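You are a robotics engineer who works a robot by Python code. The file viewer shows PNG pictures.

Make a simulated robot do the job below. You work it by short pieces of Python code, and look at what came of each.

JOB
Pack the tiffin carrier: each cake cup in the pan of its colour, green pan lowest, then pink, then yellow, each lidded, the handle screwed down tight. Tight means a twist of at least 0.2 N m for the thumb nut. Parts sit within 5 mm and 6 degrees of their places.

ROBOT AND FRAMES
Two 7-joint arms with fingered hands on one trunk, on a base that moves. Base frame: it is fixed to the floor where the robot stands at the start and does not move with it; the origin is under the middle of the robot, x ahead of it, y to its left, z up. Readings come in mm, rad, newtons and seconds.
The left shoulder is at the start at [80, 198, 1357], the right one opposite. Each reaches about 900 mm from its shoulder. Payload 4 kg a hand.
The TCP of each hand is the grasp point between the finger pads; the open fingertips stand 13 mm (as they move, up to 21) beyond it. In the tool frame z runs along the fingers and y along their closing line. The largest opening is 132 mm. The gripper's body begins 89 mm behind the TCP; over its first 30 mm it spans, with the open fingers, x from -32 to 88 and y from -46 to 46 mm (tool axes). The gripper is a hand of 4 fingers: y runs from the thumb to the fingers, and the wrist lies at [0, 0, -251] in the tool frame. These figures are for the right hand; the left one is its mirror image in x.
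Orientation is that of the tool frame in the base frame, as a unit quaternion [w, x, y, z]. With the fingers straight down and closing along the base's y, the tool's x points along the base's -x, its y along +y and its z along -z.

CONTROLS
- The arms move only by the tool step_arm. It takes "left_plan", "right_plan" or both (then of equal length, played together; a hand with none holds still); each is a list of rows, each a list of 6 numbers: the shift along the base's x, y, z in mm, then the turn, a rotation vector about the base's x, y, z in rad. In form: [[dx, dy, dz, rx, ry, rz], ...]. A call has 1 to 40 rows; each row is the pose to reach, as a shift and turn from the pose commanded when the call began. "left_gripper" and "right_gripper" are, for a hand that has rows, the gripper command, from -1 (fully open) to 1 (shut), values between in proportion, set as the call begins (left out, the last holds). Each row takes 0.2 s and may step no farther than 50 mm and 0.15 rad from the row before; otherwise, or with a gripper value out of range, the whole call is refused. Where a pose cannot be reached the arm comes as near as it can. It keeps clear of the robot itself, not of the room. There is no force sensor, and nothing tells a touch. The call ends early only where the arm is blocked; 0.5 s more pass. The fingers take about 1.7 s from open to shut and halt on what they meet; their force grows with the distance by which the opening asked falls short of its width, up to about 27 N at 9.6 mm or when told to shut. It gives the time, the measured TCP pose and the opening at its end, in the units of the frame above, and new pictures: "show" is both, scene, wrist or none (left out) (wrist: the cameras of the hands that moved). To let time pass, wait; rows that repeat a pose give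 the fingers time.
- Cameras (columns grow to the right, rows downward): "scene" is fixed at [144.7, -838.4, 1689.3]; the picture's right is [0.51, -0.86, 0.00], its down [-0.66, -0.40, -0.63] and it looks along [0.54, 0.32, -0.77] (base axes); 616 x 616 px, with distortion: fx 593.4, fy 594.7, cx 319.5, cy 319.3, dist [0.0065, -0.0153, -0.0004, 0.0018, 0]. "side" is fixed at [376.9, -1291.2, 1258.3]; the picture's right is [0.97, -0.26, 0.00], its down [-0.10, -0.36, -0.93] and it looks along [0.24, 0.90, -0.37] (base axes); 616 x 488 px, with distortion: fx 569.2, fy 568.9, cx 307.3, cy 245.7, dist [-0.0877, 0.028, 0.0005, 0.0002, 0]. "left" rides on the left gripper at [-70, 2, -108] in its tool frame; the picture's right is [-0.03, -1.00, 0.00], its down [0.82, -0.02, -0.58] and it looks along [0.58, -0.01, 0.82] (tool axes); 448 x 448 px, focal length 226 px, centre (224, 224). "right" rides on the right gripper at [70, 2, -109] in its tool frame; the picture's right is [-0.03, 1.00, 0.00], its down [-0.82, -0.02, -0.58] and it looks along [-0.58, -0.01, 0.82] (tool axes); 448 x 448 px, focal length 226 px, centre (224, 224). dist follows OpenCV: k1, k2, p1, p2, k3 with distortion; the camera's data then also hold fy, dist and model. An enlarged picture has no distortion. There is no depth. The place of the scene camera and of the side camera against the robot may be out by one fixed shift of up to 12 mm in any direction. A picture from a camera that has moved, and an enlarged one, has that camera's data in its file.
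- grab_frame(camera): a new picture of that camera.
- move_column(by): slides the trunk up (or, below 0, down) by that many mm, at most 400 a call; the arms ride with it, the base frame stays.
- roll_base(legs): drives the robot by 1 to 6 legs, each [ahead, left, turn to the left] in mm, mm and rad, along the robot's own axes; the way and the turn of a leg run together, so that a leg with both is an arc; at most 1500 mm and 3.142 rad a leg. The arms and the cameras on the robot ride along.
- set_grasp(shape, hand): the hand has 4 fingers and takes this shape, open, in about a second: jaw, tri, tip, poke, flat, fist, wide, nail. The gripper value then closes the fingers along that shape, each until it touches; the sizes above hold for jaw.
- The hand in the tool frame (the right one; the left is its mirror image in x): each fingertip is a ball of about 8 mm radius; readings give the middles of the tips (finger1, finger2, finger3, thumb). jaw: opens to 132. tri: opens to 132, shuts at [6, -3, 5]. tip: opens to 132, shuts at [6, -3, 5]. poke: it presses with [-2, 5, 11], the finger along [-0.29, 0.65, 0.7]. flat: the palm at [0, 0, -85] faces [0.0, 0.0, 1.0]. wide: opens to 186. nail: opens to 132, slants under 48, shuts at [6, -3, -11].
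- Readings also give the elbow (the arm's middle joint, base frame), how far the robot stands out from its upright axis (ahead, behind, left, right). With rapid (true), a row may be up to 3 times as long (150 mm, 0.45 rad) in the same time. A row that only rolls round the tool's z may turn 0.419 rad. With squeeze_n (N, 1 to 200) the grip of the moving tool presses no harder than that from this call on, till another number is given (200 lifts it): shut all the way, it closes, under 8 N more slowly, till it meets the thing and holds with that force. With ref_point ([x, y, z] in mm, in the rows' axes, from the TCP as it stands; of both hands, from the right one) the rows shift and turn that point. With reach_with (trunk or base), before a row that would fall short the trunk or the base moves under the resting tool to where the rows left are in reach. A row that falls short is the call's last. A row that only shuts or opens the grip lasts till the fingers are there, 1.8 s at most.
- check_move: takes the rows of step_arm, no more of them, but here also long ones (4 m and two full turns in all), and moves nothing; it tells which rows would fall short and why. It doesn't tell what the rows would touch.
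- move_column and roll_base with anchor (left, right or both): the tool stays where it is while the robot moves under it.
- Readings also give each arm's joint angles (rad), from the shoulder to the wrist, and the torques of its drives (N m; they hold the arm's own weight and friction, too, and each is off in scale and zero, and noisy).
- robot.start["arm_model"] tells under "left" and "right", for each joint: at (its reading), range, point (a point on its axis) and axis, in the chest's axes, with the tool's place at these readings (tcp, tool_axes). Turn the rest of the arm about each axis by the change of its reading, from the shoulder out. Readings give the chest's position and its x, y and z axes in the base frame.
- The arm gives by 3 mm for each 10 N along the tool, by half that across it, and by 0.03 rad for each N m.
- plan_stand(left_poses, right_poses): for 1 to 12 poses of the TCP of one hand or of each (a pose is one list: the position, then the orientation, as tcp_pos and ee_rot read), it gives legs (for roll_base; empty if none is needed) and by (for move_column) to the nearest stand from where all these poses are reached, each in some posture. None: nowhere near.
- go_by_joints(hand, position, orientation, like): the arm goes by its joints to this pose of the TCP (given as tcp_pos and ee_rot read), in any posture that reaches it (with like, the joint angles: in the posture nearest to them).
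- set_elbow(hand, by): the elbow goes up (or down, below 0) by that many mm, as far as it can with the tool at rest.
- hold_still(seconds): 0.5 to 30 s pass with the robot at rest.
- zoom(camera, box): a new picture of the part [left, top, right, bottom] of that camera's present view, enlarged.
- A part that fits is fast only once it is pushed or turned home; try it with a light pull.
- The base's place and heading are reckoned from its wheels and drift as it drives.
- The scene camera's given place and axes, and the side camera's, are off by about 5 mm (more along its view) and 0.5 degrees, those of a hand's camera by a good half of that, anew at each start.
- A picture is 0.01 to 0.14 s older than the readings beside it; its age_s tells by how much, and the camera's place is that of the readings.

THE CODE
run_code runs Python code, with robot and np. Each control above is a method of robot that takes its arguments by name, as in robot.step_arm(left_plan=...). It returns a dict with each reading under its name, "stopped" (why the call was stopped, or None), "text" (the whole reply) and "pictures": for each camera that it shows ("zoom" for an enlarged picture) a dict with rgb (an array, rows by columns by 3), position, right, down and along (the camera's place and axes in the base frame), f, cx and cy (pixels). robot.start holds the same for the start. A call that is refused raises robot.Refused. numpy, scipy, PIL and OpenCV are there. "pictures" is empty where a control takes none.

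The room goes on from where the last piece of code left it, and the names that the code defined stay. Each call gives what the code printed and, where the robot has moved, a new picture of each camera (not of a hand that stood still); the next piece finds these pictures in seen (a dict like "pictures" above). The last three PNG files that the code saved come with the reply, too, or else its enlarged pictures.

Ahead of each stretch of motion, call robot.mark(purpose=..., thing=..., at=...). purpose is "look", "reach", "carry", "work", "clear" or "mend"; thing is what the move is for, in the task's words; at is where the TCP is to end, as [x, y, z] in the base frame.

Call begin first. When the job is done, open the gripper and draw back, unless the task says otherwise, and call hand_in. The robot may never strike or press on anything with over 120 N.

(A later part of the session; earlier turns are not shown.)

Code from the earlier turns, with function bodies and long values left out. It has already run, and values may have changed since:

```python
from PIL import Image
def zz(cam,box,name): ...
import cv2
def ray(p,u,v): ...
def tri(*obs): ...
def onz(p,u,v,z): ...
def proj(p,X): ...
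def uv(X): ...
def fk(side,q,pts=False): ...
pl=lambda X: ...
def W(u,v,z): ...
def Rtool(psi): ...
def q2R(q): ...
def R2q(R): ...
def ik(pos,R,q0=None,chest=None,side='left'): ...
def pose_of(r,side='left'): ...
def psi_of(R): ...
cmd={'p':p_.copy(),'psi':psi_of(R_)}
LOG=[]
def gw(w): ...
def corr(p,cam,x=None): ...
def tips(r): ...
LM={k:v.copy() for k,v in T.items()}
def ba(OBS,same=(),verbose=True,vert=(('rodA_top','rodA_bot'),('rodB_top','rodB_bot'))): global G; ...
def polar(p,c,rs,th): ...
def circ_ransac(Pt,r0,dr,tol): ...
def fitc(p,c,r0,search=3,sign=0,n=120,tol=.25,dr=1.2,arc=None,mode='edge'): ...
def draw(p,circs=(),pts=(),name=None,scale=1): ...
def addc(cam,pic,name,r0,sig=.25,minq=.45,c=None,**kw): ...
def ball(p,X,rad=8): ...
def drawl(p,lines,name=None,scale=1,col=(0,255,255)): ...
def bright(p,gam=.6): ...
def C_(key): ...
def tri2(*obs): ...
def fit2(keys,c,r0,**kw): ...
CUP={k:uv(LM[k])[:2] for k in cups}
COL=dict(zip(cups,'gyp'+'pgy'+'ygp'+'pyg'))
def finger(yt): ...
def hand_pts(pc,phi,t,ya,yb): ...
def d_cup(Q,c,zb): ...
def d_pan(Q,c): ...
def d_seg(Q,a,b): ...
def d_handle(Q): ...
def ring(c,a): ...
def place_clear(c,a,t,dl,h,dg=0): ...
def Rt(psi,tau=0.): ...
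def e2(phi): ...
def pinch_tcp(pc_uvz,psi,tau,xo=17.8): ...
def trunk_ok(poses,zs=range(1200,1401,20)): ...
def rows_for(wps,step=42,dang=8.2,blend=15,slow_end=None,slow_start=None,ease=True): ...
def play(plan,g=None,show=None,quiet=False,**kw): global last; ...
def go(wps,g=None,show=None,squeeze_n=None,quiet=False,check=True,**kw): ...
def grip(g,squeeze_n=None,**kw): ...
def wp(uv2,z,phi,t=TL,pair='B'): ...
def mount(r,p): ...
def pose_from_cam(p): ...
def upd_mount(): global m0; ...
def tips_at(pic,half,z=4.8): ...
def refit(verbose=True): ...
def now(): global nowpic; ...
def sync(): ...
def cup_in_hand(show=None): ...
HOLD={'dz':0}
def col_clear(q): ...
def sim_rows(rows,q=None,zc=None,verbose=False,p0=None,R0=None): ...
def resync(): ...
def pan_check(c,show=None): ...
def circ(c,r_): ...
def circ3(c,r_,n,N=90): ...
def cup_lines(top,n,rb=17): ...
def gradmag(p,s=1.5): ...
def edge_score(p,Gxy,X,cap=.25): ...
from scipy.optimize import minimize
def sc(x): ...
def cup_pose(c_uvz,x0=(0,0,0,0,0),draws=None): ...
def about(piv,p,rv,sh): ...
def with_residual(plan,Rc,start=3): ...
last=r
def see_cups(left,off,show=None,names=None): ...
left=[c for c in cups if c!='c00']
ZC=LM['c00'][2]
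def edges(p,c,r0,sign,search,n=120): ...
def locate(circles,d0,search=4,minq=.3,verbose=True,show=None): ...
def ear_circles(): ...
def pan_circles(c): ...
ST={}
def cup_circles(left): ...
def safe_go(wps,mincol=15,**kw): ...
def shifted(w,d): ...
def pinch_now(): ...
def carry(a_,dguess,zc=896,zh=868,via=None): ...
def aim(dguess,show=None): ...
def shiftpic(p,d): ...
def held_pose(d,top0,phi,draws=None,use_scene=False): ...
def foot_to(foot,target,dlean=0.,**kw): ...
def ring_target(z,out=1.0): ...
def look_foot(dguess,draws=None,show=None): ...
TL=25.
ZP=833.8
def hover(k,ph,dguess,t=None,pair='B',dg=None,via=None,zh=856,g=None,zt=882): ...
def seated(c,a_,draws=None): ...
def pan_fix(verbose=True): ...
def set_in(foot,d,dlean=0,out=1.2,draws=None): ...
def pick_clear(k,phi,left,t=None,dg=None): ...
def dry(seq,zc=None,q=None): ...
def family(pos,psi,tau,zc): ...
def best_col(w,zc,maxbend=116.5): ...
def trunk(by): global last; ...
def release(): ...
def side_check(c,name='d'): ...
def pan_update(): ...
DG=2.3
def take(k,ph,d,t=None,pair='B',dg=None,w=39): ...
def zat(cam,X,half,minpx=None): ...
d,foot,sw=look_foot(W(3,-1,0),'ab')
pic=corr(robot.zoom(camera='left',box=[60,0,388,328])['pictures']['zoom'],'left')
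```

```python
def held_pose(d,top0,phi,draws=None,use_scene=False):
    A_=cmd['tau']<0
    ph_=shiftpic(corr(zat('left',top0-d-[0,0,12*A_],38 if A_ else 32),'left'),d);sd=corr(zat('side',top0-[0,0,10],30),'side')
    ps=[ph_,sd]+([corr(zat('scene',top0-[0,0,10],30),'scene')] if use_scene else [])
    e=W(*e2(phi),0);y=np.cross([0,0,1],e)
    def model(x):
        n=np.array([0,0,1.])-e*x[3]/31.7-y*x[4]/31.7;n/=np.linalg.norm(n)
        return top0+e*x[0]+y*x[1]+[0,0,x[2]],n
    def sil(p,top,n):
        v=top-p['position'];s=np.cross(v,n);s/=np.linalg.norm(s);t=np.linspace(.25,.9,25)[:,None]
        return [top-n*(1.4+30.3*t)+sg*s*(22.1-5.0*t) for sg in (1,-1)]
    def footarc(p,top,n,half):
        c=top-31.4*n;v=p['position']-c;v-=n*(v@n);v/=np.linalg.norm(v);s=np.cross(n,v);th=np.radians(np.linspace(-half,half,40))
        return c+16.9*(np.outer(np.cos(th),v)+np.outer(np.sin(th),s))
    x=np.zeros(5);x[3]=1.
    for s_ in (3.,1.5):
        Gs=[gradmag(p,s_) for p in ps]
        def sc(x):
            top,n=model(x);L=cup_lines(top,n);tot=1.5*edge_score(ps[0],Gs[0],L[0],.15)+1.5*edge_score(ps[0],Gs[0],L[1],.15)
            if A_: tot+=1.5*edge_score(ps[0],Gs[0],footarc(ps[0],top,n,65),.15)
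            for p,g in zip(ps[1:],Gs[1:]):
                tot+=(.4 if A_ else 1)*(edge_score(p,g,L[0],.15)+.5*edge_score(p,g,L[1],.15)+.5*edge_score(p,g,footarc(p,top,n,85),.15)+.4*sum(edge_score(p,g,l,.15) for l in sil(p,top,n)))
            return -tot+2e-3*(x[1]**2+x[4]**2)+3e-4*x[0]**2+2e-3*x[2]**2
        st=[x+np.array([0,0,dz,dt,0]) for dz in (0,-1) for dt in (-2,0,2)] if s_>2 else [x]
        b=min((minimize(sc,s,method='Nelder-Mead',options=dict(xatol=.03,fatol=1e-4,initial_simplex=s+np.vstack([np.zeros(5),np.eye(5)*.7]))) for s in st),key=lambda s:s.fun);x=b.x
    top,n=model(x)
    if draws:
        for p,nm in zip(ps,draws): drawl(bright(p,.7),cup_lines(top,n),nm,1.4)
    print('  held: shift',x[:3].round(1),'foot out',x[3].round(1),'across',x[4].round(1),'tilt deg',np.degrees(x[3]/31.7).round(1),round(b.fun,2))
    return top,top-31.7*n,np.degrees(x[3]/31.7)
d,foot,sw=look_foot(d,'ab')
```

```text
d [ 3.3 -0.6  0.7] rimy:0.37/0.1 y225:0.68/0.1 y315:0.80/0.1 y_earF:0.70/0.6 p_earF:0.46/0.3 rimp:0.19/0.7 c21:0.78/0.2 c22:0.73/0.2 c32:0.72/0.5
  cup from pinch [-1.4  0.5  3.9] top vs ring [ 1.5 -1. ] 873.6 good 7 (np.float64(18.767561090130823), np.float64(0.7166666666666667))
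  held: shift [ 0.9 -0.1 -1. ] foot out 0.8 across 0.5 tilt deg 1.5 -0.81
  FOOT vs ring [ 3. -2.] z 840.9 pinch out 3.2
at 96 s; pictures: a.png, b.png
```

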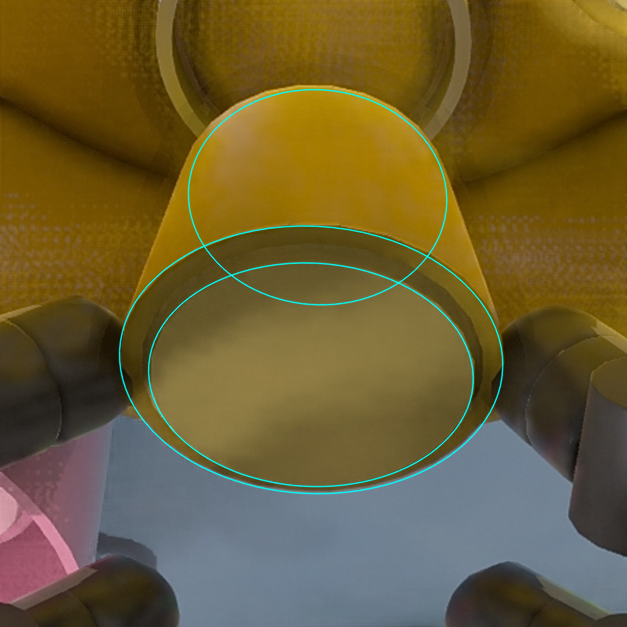

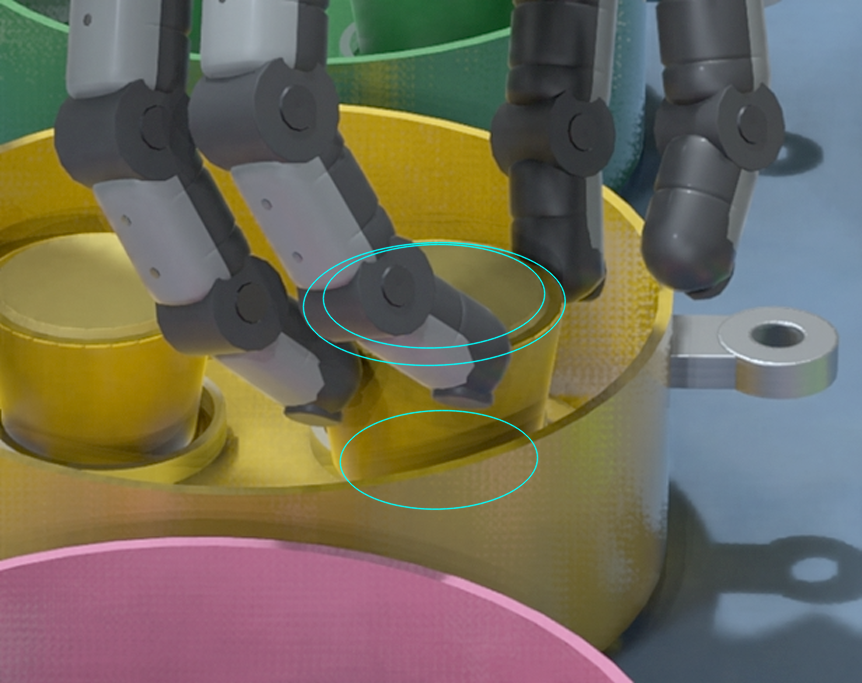

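```python
def foot_to(foot,target,dlean=0.,**kw):
    p,R=now();Rn=Rt(cmd['psi'],cmd['tau']);v=foot-ST['d']-p
    tau=cmd['tau']+dlean*np.sign(cmd['tau']);dR=Rt(cmd['psi'],tau)@Rn.T
    pn=target-ST['d']-dR@v;mid=pn.copy();dz=p[2]-pn[2];wps=[(pn,cmd['psi'],tau)]
    if dz>15: mid[2]=p[2]-7;return safe_go([(mid,cmd['psi'],tau)]+wps,step=9,blend=3,**kw)
    if np.linalg.norm((pn-p)[:2])>1.6:
        sh=pn-p;rows=[[float(sh[0]),float(sh[1]),0.,0.,0.,0.],[float(sh[0]),float(sh[1]),float(sh[2]),0.,0.,0.]]
        r=play((rows,np.r_[pn,cmd['psi'],tau]));sync();return r
    return safe_go(wps,step=9,blend=3,**kw)
def set_in(foot,d,dlean=0,out=1.2,draws=None):
    foot_to(foot,ring_target(815.8,out),dlean)
    d,foot,sw=look_foot(d,draws)
    e=uv(foot)[:2]-ring(COL[ST['k']],ST['a'])
    if np.linalg.norm(e)>4.8 or abs(foot[2]-815.8)>3: raise RuntimeError('check the foot')
    foot_to(foot,ring_target(811.2,out))
    d,foot,sw=look_foot(d,draws)
    e=uv(foot)[:2]-ring(COL[ST['k']],ST['a'])
    if np.linalg.norm(e)>2.6: raise RuntimeError('check the foot')
    release();return d
d=set_in(foot,d,-6,out=1.3,draws='ab');pan_update();side_check('y')
```

```text
t 97.4 n 4 uvz [ 727.2 -389.7  855.6] err [1.7 0.1 1.9] rot [ 0.4 -0.2  0. ] w 38.8 chest 1432.6 None []
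  servo [0.8 1.9 0.9] col 30 25.0 [0.51, -0.55, 0.56, 1.59, 2.77, 1.51, 0.89]
  d [ 2.1 -1.3  0.7] rimy:0.34/0.4 y225:0.89/0.1 y315:0.60/0.1 y_earF:0.32/1.0 p_earF:0.82/0.5 rimp:0.24/0.9 p225:0.35/1.1 c12:0.42/0.5 c21:0.72/0.2 c22:0.82/0.2 c32:0.76/0.2
  cup from pinch [-2.2  1.3  3.9] top vs ring [ 0.5 -0. ] 849.2 good 7 (np.float64(18.630840148956615), np.float64(0.6583333333333333))
  held: shift [0.4 0.1 0.9] foot out -2.6 across 0.1 tilt deg -4.7 -0.79
  FOOT vs ring [-1.   1.7] z 818.5 pinch out 2.9
t 98.3 n 2 uvz [ 727.6 -392.9  847.4] err [-0.7 -2.4  0.1] rot [ 0.4 -0.3  0. ] w 38.5 chest 1432.7 None []
  d [ 2.7 -1.4  2.7] rimy:0.30/0.2 y225:0.81/0.2 y315:0.61/0.1 y_earF:0.33/1.4 p_earF:0.81/0.6 rimp:0.23/0.6 p315:0.31/0.5 c02:0.32/1.1 c12:0.38/0.2 c21:0.76/0.2 c22:0.76/0.2 c32:0.67/0.1
  cup from pinch [-0.7 -0.1  3.9] top vs ring [ 4.4 -4.5] 842.1 good 7 (np.float64(19.81922751721872), np.float64(0.6333333333333333))
  held: shift [-0.8  0.1  0.9] foot out -1.9 across 0.7 tilt deg -3.4 -0.74
  FOOT vs ring [ 3. -2.] z 811.4 pinch out 6.7
Traceback (most recent call last):
  File "code69", line 20, in <module>
    d=set_in(foot,d,-6,out=1.3,draws='ab');pan_update();side_check('y')
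  File "code69", line 18, in set_in
    if np.linalg.norm(e)>2.6: raise RuntimeError('check the foot')
                              ^^^^^^^^^^^^^^^^^^^^^^^^^^^^^^^^^^^^
RuntimeError: check the foot
at 98 s; pictures: scene, left, side, a.png, b.png
```

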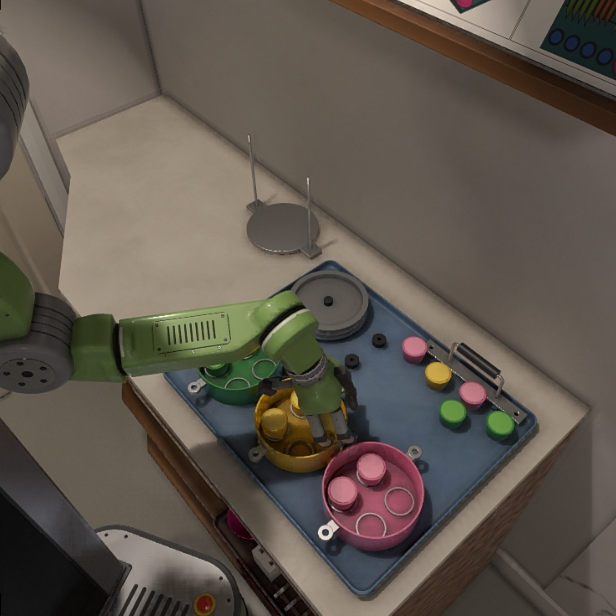

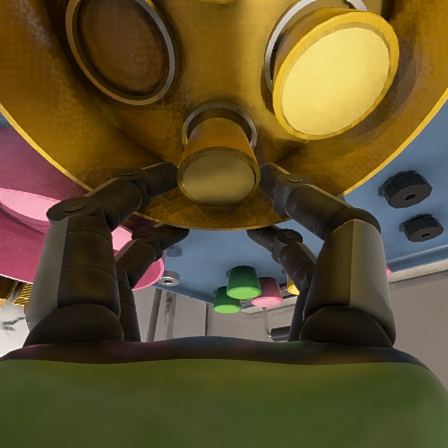

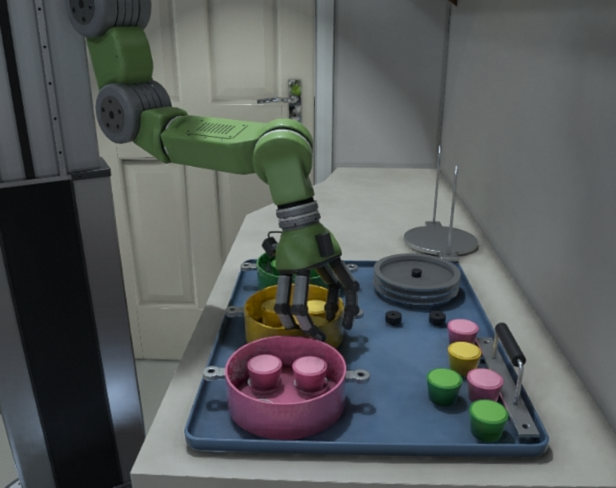

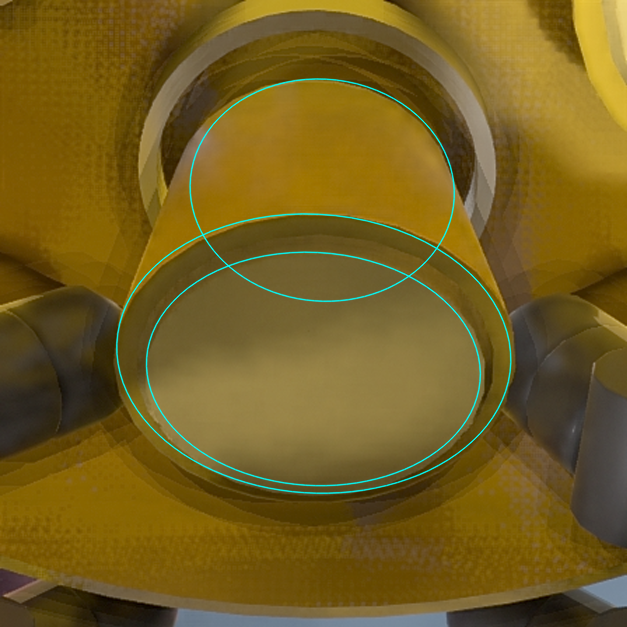

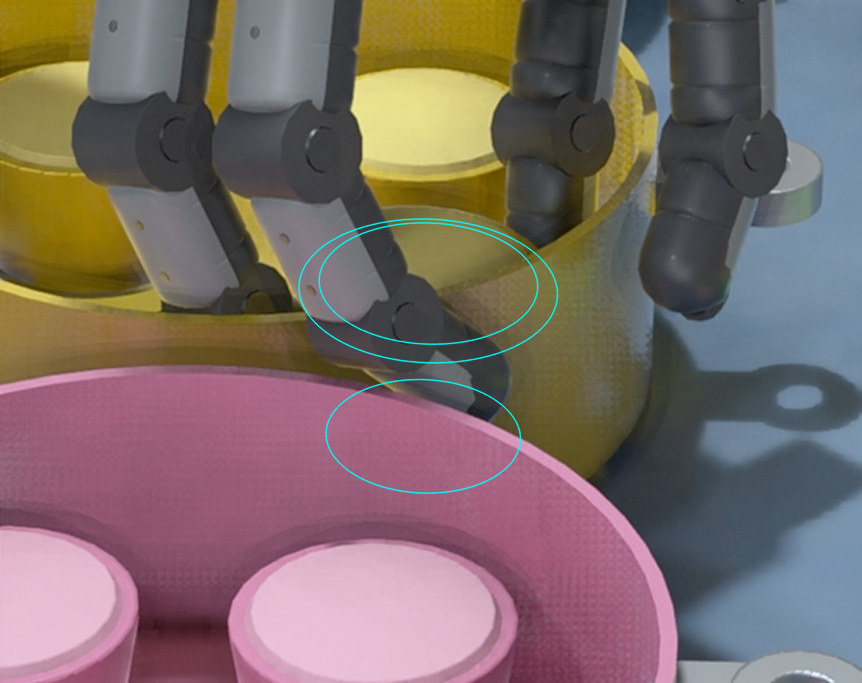

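```python
d,good=locate([x for x in pan_circles('y')]+cup_circles(left),d);pan_fix()
top0=ST['top'].copy()
ph_=shiftpic(corr(zat('left',top0-d-[0,0,14],38),'left'),d);sd=corr(zat('side',top0,30),'side');sn=corr(zat('scene',top0,30),'scene')
for nm,p in (('a',ph_),('b',sn)): Image.fromarray(cv2.resize(bright(p,.7)['rgb'],None,fx=2 if nm=='a' else 1.4,fy=2 if nm=='a' else 1.4,interpolation=cv2.INTER_CUBIC)).save(nm+'.png')
print(last['left_fingertips'],uv(pinch_now()+d)-[*ring('y',315),0])
```

```text
d [ 2.7 -1.4  2.7] rimy:0.30/0.2 y225:0.81/0.1 y315:0.57/0.1 c12:0.37/0.8 c21:0.72/0.3 c22:0.75/0.2 c32:0.78/0.1
  ears moved {'g_earN': [-0.0, -0.0], 'y_earN': [0.3, 0.3], 'p_earN': [0.0, 0.0], 'p_earF': [-0.0, -0.0]}
[[-17.5, 28.9, 5.1], [17.6, 26.6, 5.1], [16.9, -26.1, 5.1], [-18.2, -27.6, 6.0]] [  5.   -4.4 838.1]
at 98 s; pictures: a.png, b.png
```

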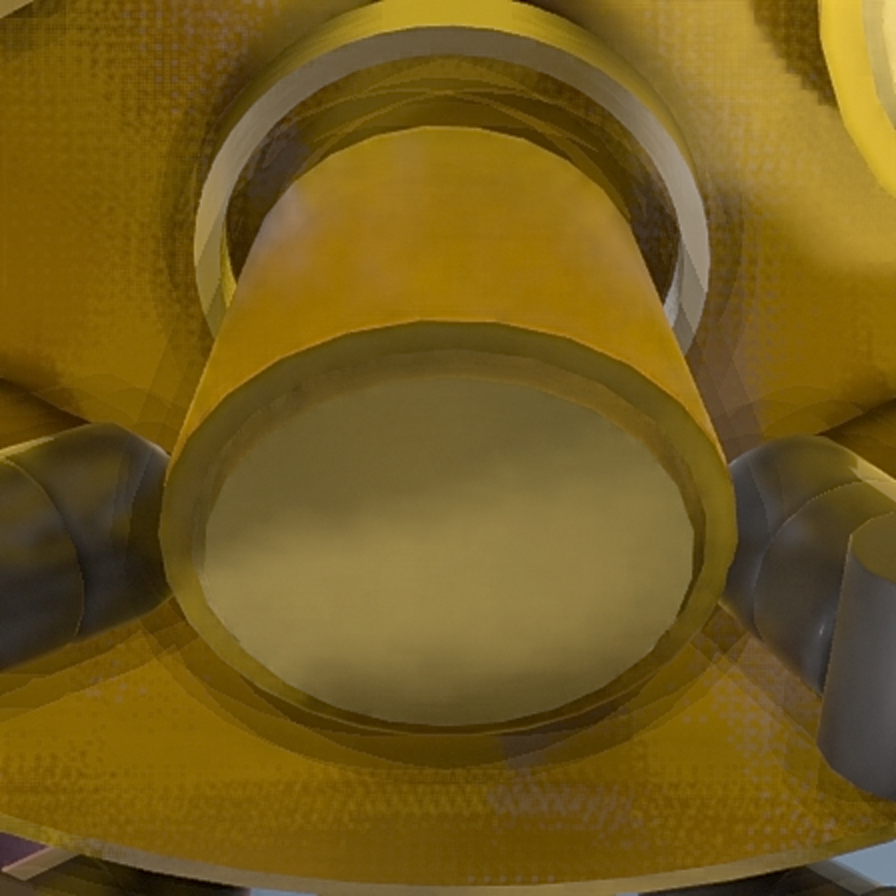

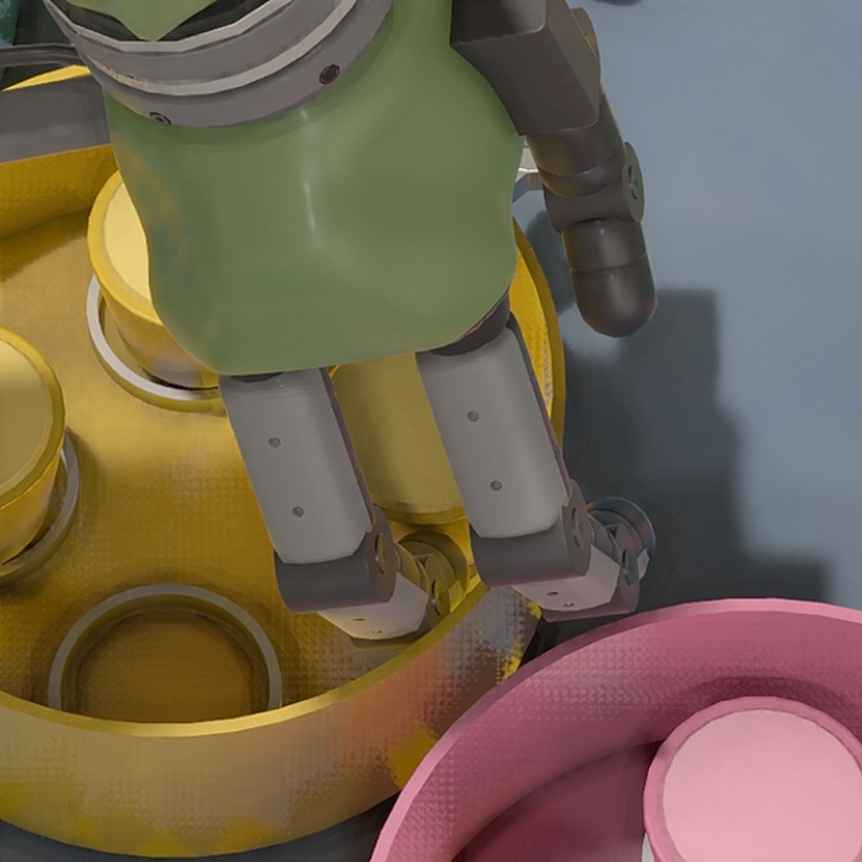

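```python
def cupfit_pts(p,pts,top0):
    def lines(x):
        n=W(x[3]/31.7,x[4]/31.7,1);n/=np.linalg.norm(n);top=top0+W(*x[:3])
        return top,n,[circ3(top,18.7,n,720),circ3(top-1.4*n,22.15,n,720),circ3(top-31.4*n,16.9,n,720)]
    def f(x):
        top,n,L=lines(x);out=[]
        for l,P_ in zip(L,pts):
            px=proj(p,l);out+=[np.linalg.norm(px-np.array(q),axis=1).min() for q in P_]
        return np.array(out)
    s=min((minimize(lambda x:(f(x)**2).sum(),np.array([0,0,z,0,0.]),method='Powell') for z in (0,2,4)),key=lambda s:s.fun);top,n,L=lines(s.x)
    return top,top-31.7*n,np.sqrt(s.fun/sum(map(len,pts))),L
pts=[np.array([(450,378),(206,555),(693,555),(450,724)])/2,np.array([(450,321),(161,530),(736,530),(450,735),(250,384),(650,384)])/2,np.array([(450,126),(300,178),(600,180)])/2]
top,foot,rms,L=cupfit_pts(ph_,pts,top0);print(uv(top)-[*ring('y',315),0],uv(foot)-[*ring('y',315),0],rms)
drawl(bright(ph_,.7),L+[circ(W(*ring('y',315),814.2),r_) for r_ in (20,22.2)],'a',2);drawl(bright(sd,.7),L,'b',1.4);drawl(bright(sn,.7),L,'c',1.4);
```

```text
[  2.8  -2.3 845.8] [  1.   -1.4 814.2] 1.5096002526864458
at 98 s; pictures: a.png, b.png, c.png
```

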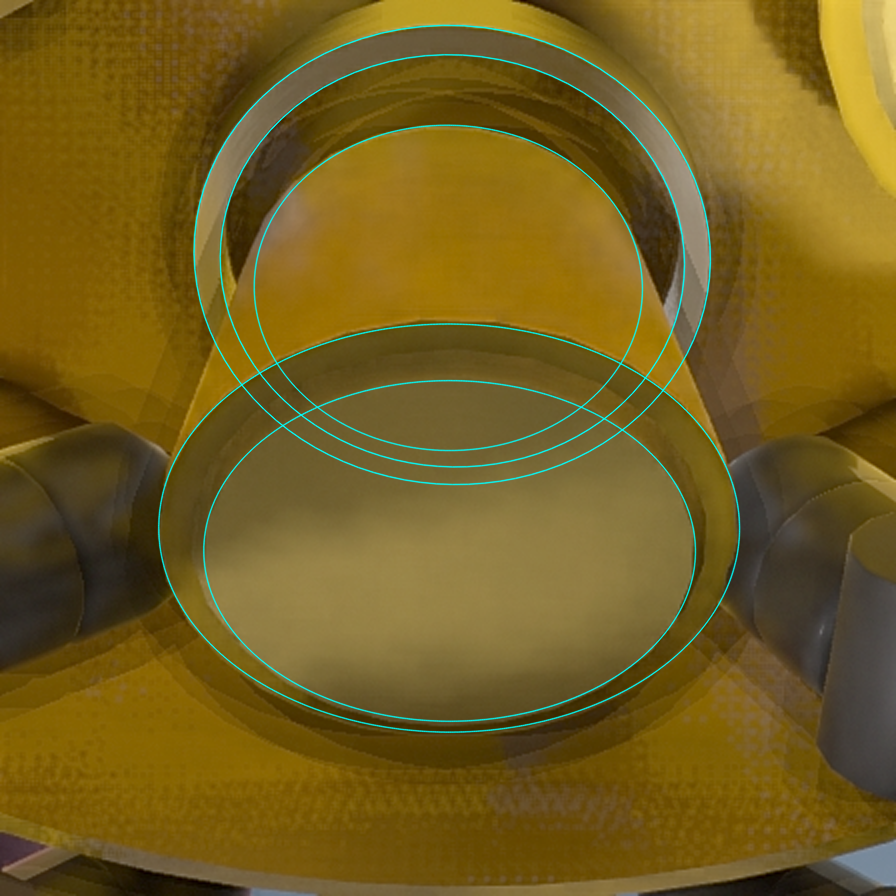

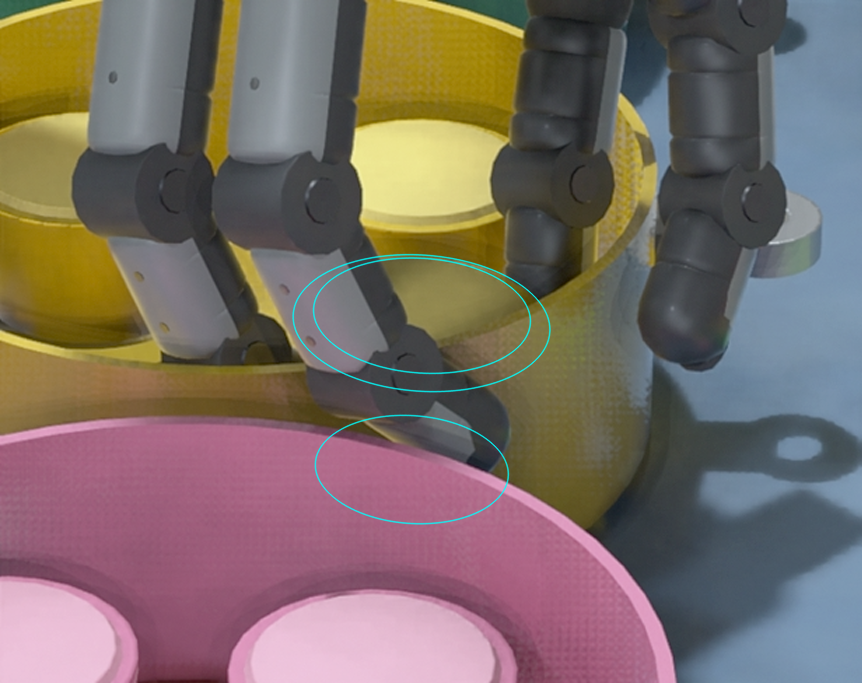

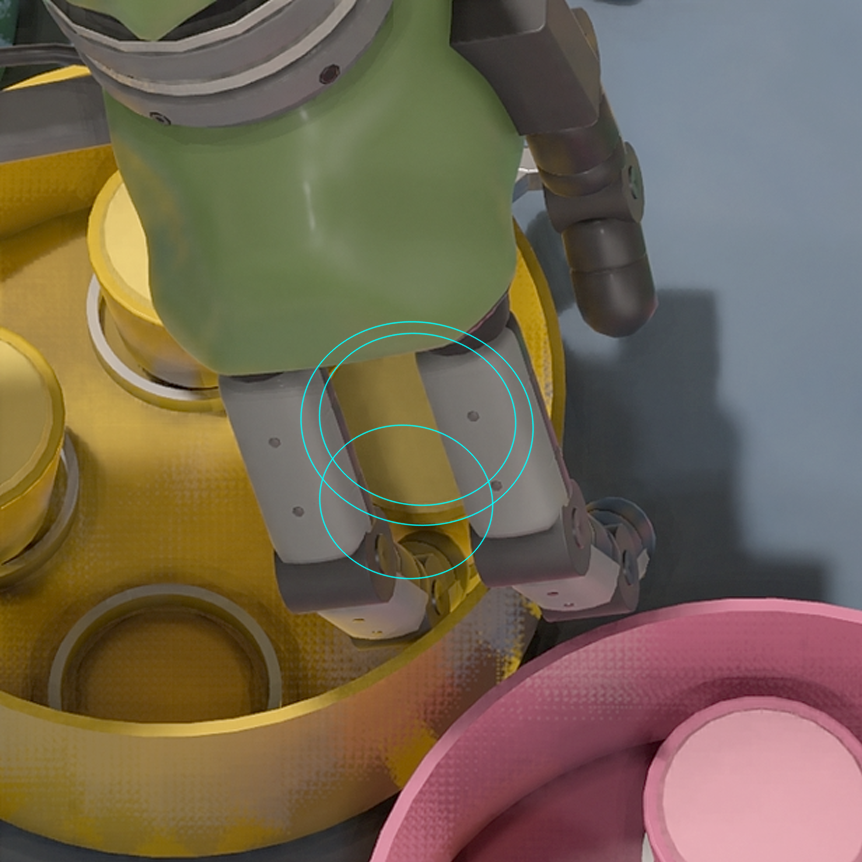

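```python
robot.mark(purpose='mend',thing='yellow cake cup',at=(cmd['p']+W(*(-3.2*e2(316.6)),0)).round().tolist())
go([(cmd['p']+W(*(-3.2*e2(316.6)),0),cmd['psi'],cmd['tau'])]);sync()
d,good=locate([x for x in pan_circles('y')]+cup_circles(left),d);ST['d']=d
print(uv(pinch_now()+d)-[*ring('y',315),0])
def cup_free(d,top0,phi,name='a'):
    """full pose of a cup seen obliquely by the hand camera: edge points along the model's normals"""
    p=shiftpic(corr(zat('left',top0-d-[0,0,14],38),'left'),d);im=np.log(p['rgb'].astype(float)+12)
    def lines(x):
        n=W(x[3]/31.7,x[4]/31.7,1);n/=np.linalg.norm(n);top=top0+W(*x[:3])
        c=top-31.4*n;v=p['position']-c;v-=n*(v@n);v/=np.linalg.norm(v);s=np.cross(n,v);th=np.radians(np.linspace(-55,55,50))
        return top,n,[circ3(top,18.65,n,100),circ3(top-1.4*n,22.1,n,100),c+17*(np.outer(np.cos(th),v)+np.outer(np.sin(th),s))]
    Gs=[gradmag(p,s) for s in (2.5,1.2)];res=[]
    for z in (-2,0,2,4):
        for tl in (-2.5,0,2.5):
            ray_=(top0-p['position']);ray_=uv(ray_/-ray_[2]*-z);x=np.r_[ray_,tl*e2(phi)]
            for g in Gs:
                b=minimize(lambda x:-sum(edge_score(p,g,l,.2) for l in lines(x)[2]),x,method='Nelder-Mead',options=dict(xatol=.03,fatol=1e-4,initial_simplex=x+np.vstack([np.zeros(5),np.eye(5)*.6])));x=b.x
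            res.append((b.fun,x))
    f,x=min(res,key=lambda s:s[0]);top,n,L=lines(x)
    if name: drawl(bright(p,.7),L+[circ(W(*ring(COL[ST['k']],ST['a']),814.2),r_) for r_ in (20,22.2)],name,2)
    rg0=[*ring(COL[ST['k']],ST['a']),0];print('  free fit: top',uv(top)-rg0,'foot',uv(top-31.7*n)-rg0,round(f,3));return top,top-31.7*n
top,foot=cup_free(d,top+W(*(-3*e2(316.6)),-.5),316.6)
```

```text
t 98.8 n 1 uvz [ 725.2 -391.3  847.9] err [-0.6 -2.7  2.4] rot [ 0.5 -0.2 -0. ] w 38.3 chest 1432.6 None []
  d [ 3.6 -1.5  0.3] rimy:0.29/0.7 y225:0.94/0.2 y315:0.64/0.5 c21:0.71/0.3 c22:0.70/0.2 c32:0.66/0.2
[  2.2  -2.8 836.6]
  free fit: top [ -0.5  -1.  843.5] foot [ -1.2  -1.7 811.8] -0.6
at 99 s; pictures: scene, side, a.png
```

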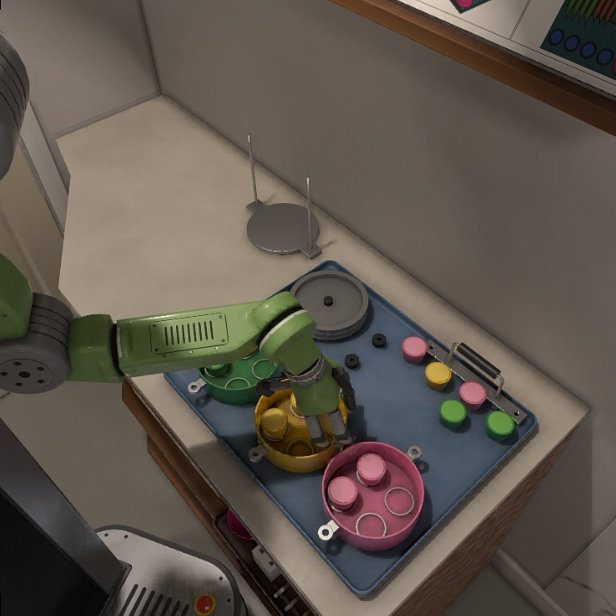

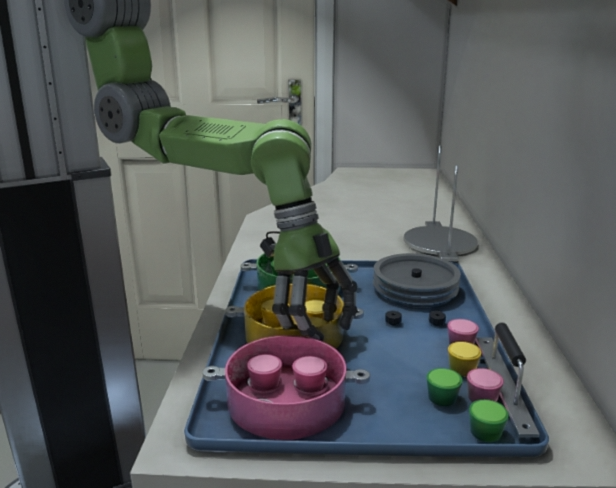

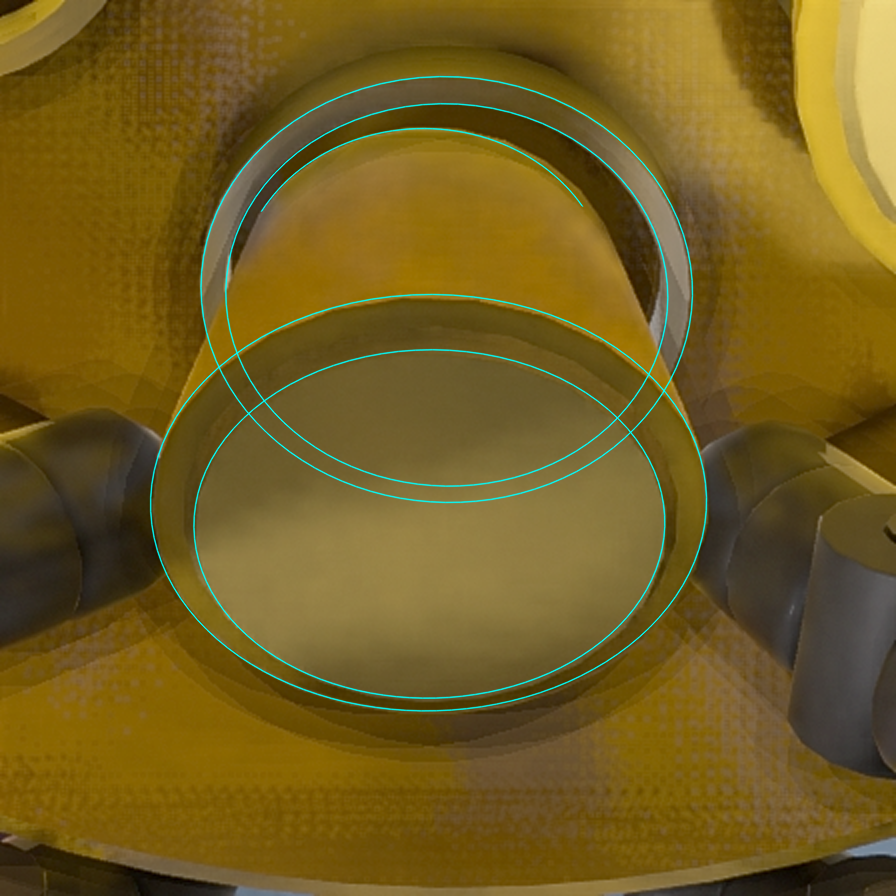

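```python
def look_foot(dguess,draws=None,show=None):
    d,good=aim(dguess,show)
    if cmd['tau']<0: top,foot=cup_free(d,ST['top'],ST['ph2'],draws[0] if draws else None);sw=0
    else: top,foot,sw=held_pose(d,ST['top'],ST['ph2'],draws)
    rg0=ring(COL[ST['k']],ST['a']);e=uv(foot)[:2]-rg0;print('  FOOT vs ring',e,'out',round(e@e2(ST['ph2']),1),'z',foot[2].round(1),'pinch out',round((uv(ST['pc'])[:2]-rg0)@e2(ST['ph2']),1));ST['foot']=foot;ST['sw']=sw
    return d,foot,sw
release()
DG=2.7
print(pick_clear('c02',320,left,24))
d,good=hover('c02',320,W(.5,-.5,1),t=24,pair='A',zt=884)
pan_update();side_check('y')
if good>=2:
    take('c02',320,d,t=24,pair='A')
    carry(315,W(3,1,1),zc=898)
    d,foot,sw=look_foot(W(3,1,1),'ab')
```

```text
released [34.8, 32.1, -34.0, -35.0]
2.0
Traceback (most recent call last):
  File "code73", line 10, in <module>
    d,good=hover('c02',320,W(.5,-.5,1),t=24,pair='A',zt=884)
           ~~~~~^^^^^^^^^^^^^^^^^^^^^^^^^^^^^^^^^^^^^^^^^^^^
  File "code48", line 9, in hover
    safe_go([up]+(via or [])+[shifted(wp(c,zt,ph,t,pair),dguess),shifted(wp(c,zh,ph,t,pair),dguess)],blend=[14]+[40]*len(via or [])+[12],slow_start=(10,8),**({} if g is None else {'g':g}))
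    ~~~~~~~^^^^^^^^^^^^^^^^^^^^^^^^^^^^^^^^^^^^^^^^^^^^^^^^^^^^^^^^^^^^^^^^^^^^^^^^^^^^^^^^^^^^^^^^^^^^^^^^^^^^^^^^^^^^^^^^^^^^^^^^^^^^^^^^^^^^^^^^^^^^^^^^^^^^^^^^^^^^^^^^^^^^^^^^^^^^^^^^^
  File "code44", line 8, in safe_go
    if res['col']<mincol or not t.startswith('every row is in reach'): raise RuntimeError('not moved: %s %s'%(res,t))
                                                                       ^^^^^^^^^^^^^^^^^^^^^^^^^^^^^^^^^^^^^^^^^^^^^^
RuntimeError: not moved: {'col': np.float64(24.0), 'err': np.float64(5.9), 'speed': np.float64(2.19), 'q6': np.float64(1.65), 'elbow': np.float64(1117.0)} left hand would fall short: row 11 (row 11: joint 3, 5 at its end (1 is at the shoulder); short by 13.0 mm and 0.017 rad; another posture of the arm reaches the last pose; with reach_with the robot looks for a place from which the rows are in reach)
left fingertips at the last pose, as now bent (base frame): [[753.0, -648.0, 855.0], [773.0, -675.0, 868.0], [829.0, -639.0, 870.0], [812.0, -610.0, 855.0]]
at 100 s; pictures: scene, left, side
```

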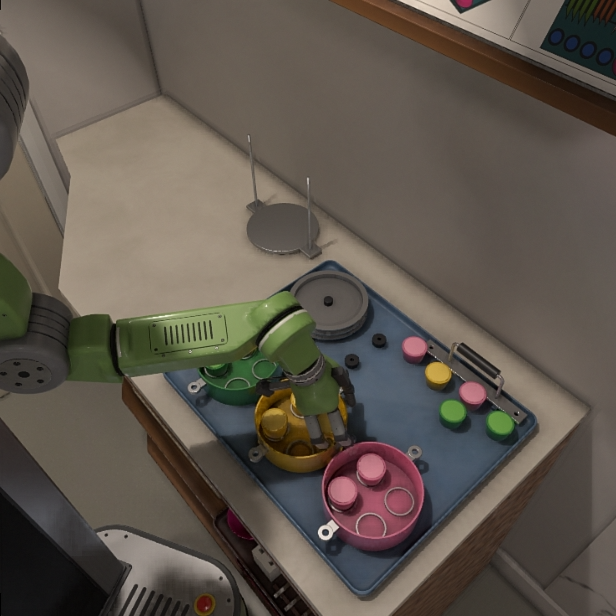

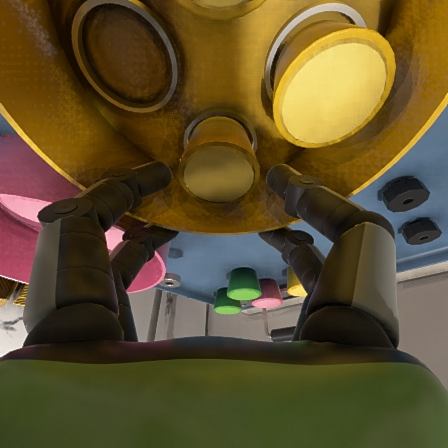

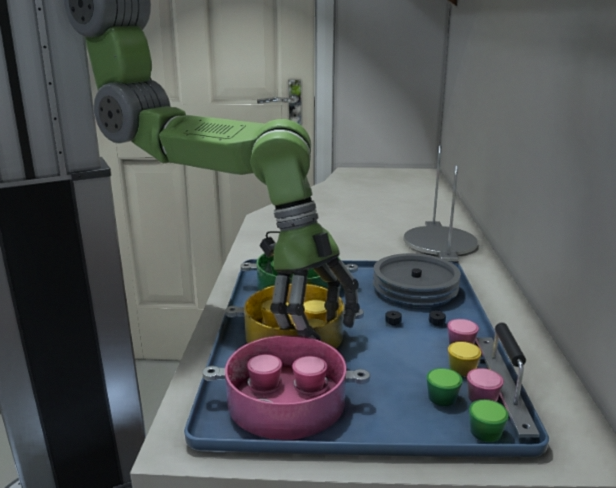

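```python
c=CUP['c02']+DG*e2(320);dg_=W(.5,-.5,1)
robot.mark(purpose='reach',thing='pink cake cup',at=wp(c,ZP,320,24,'A')[0].round().tolist())
safe_go([(cmd['p']+[0,0,48],cmd['psi'],cmd['tau']),shifted(wp(c,945,320,24,'A'),dg_)],blend=14,slow_start=(10,8))
pan_update();side_check('y')
print(uv(pinch_now()+dg_)-[*CUP['c02'],0])
trunk(-85)
d,good=locate(cup_circles(left)+ear_circles(),dg_,show='c');print(uv(pinch_now()+d)-[*CUP['c02'],0])
```

```text
t 103.2 n 11 uvz [ 946.2 -372.9  955.2] err [ 1.5 -1.  -0.2] rot [ 0.3 -0.3  0. ] w 53.3 chest 1433.2 None []
  servo [ 1.4 -1.1 -2.3] col 105 25.0 [0.8, -0.01, 0.65, 1.16, 2.8, 1.7, 0.6]
  ears moved {'g_earN': [-0.0, -0.0], 'g_earF': [0.0, -0.0], 'y_earN': [0.2, 0.0], 'y_earF': [0.2, -0.1], 'p_earN': [-0.0, -0.0], 'p_earF': [-0.0, -0.0]}
[  3.6  -2.7 942.7]
  trunk 1350.5 None [ -0.9   1.  -83.2] [-758.0, 82.0]
  d [ 0.  -0.9  0.7] c02:0.80/0.2 c12:0.48/0.1 c21:0.54/0.3 c22:0.41/0.3
[  2.2  -2.2 859.2]
at 105 s; pictures: scene, right, left, side, d.png, c.png
```

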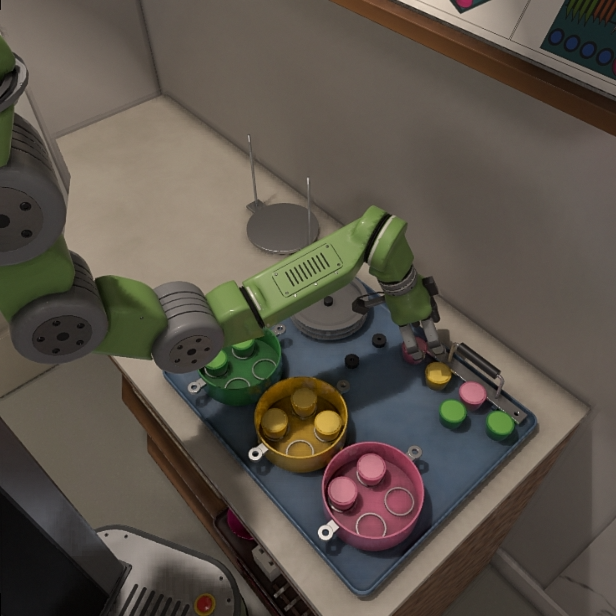

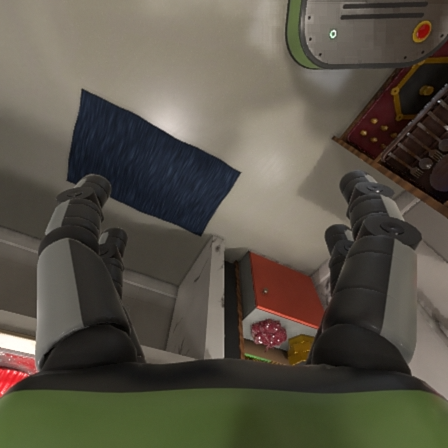

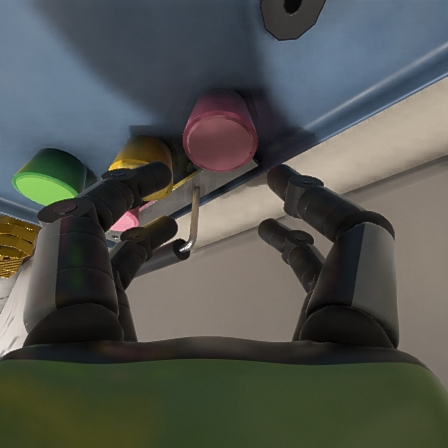

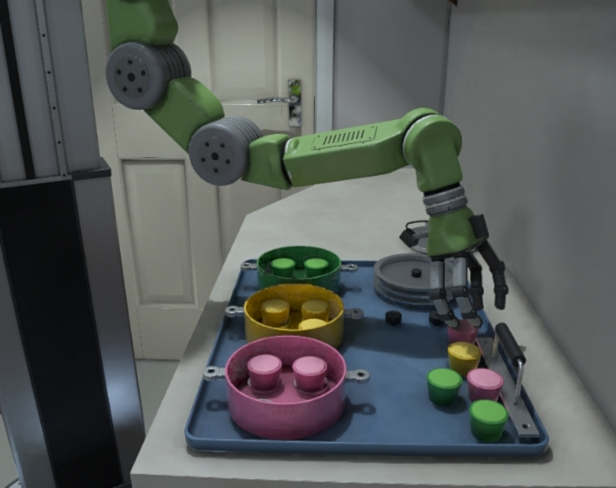

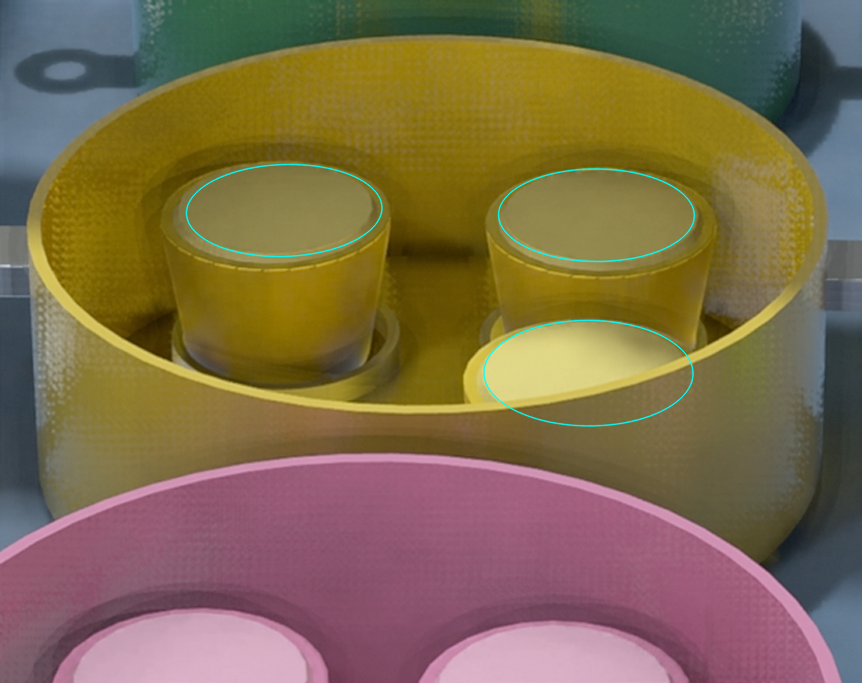

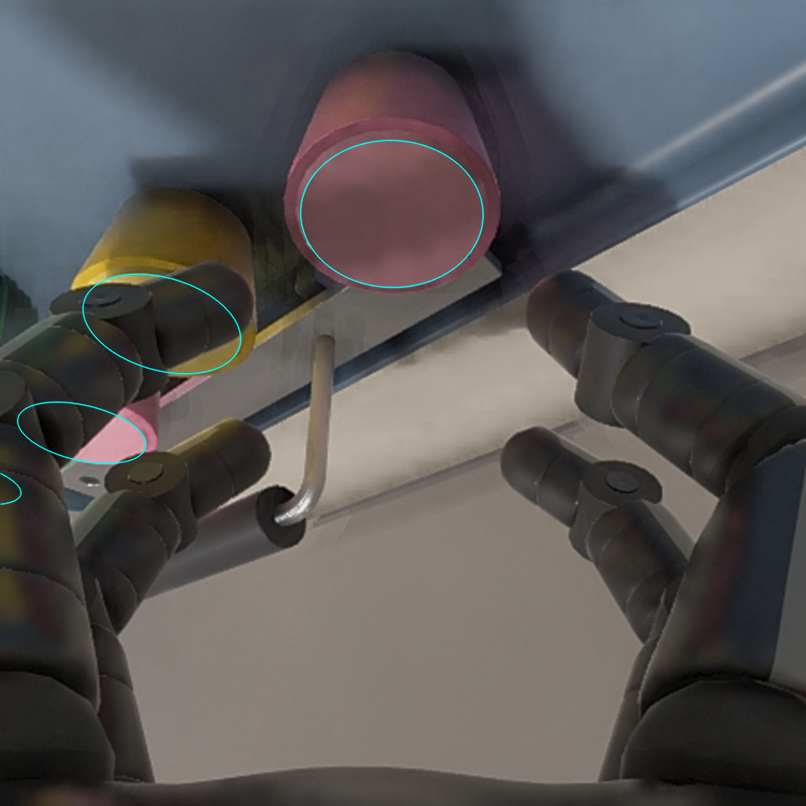

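```python
take('c02',320,d,t=24,pair='A')
carry(315,W(2,1,1),zc=898)
d,foot,sw=look_foot(W(2,1,1),'ab')
```

```text
t 106.4 n 3 uvz [ 946.2 -373.   845. ] err [ 1.  -1.6  0.4] rot [ 0.3 -0.4 -0.1] w 53.3 chest 1350.4 None []
  servo [ 0.9  0.7 -0.4] col 107 105.0 [0.8, 0.0, 0.6, 1.13, 2.84, 1.61, 0.62]
t 107.5 n 1 uvz [ 946.3 -373.   844.8] err [ 0.2 -2.3  0.6] rot [ 0.3 -0.4 -0.1] w 36.2 chest 1350.4 None []
  pinch z 833.2 cup from pinch [-3.1  2.3  5.2] cup moved [0.1 1.4] (np.float64(18.838009311225996), np.float64(0.7083333333333334))
t 110.8 n 14 uvz [ 729.  -554.5  880.8] err [-0.4 -3.   2.4] rot [ 0.1 -0.4  0.5] w 39.3 chest 1349.8 None []
  servo [ 0.3 -1.3  1.6] col 63 59.0 [0.11, -0.31, 0.7, 1.5, 2.51, 1.78, 1.19]
  d [2.3 0.8 0.6] rimp:0.37/0.6 p225:0.64/0.1 p315:0.74/0.3 p_earF:0.84/0.4 c21:0.48/0.1 c22:0.54/0.5 c32:0.36/0.4
  cup from pinch [-4.3  2.   5.2] top vs ring [-0.8 -2.2] 874.4 good 6 (np.float64(19.894108265199467), np.float64(0.55))
  free fit: top [  1.2  -1.9 872.9] foot [  2.1  -3.6 841.3] -0.6
  FOOT vs ring [ 2.1 -3.6] out 4.0 z 841.3 pinch out 5.4
at 111 s; pictures: scene, left, side, a.png
```

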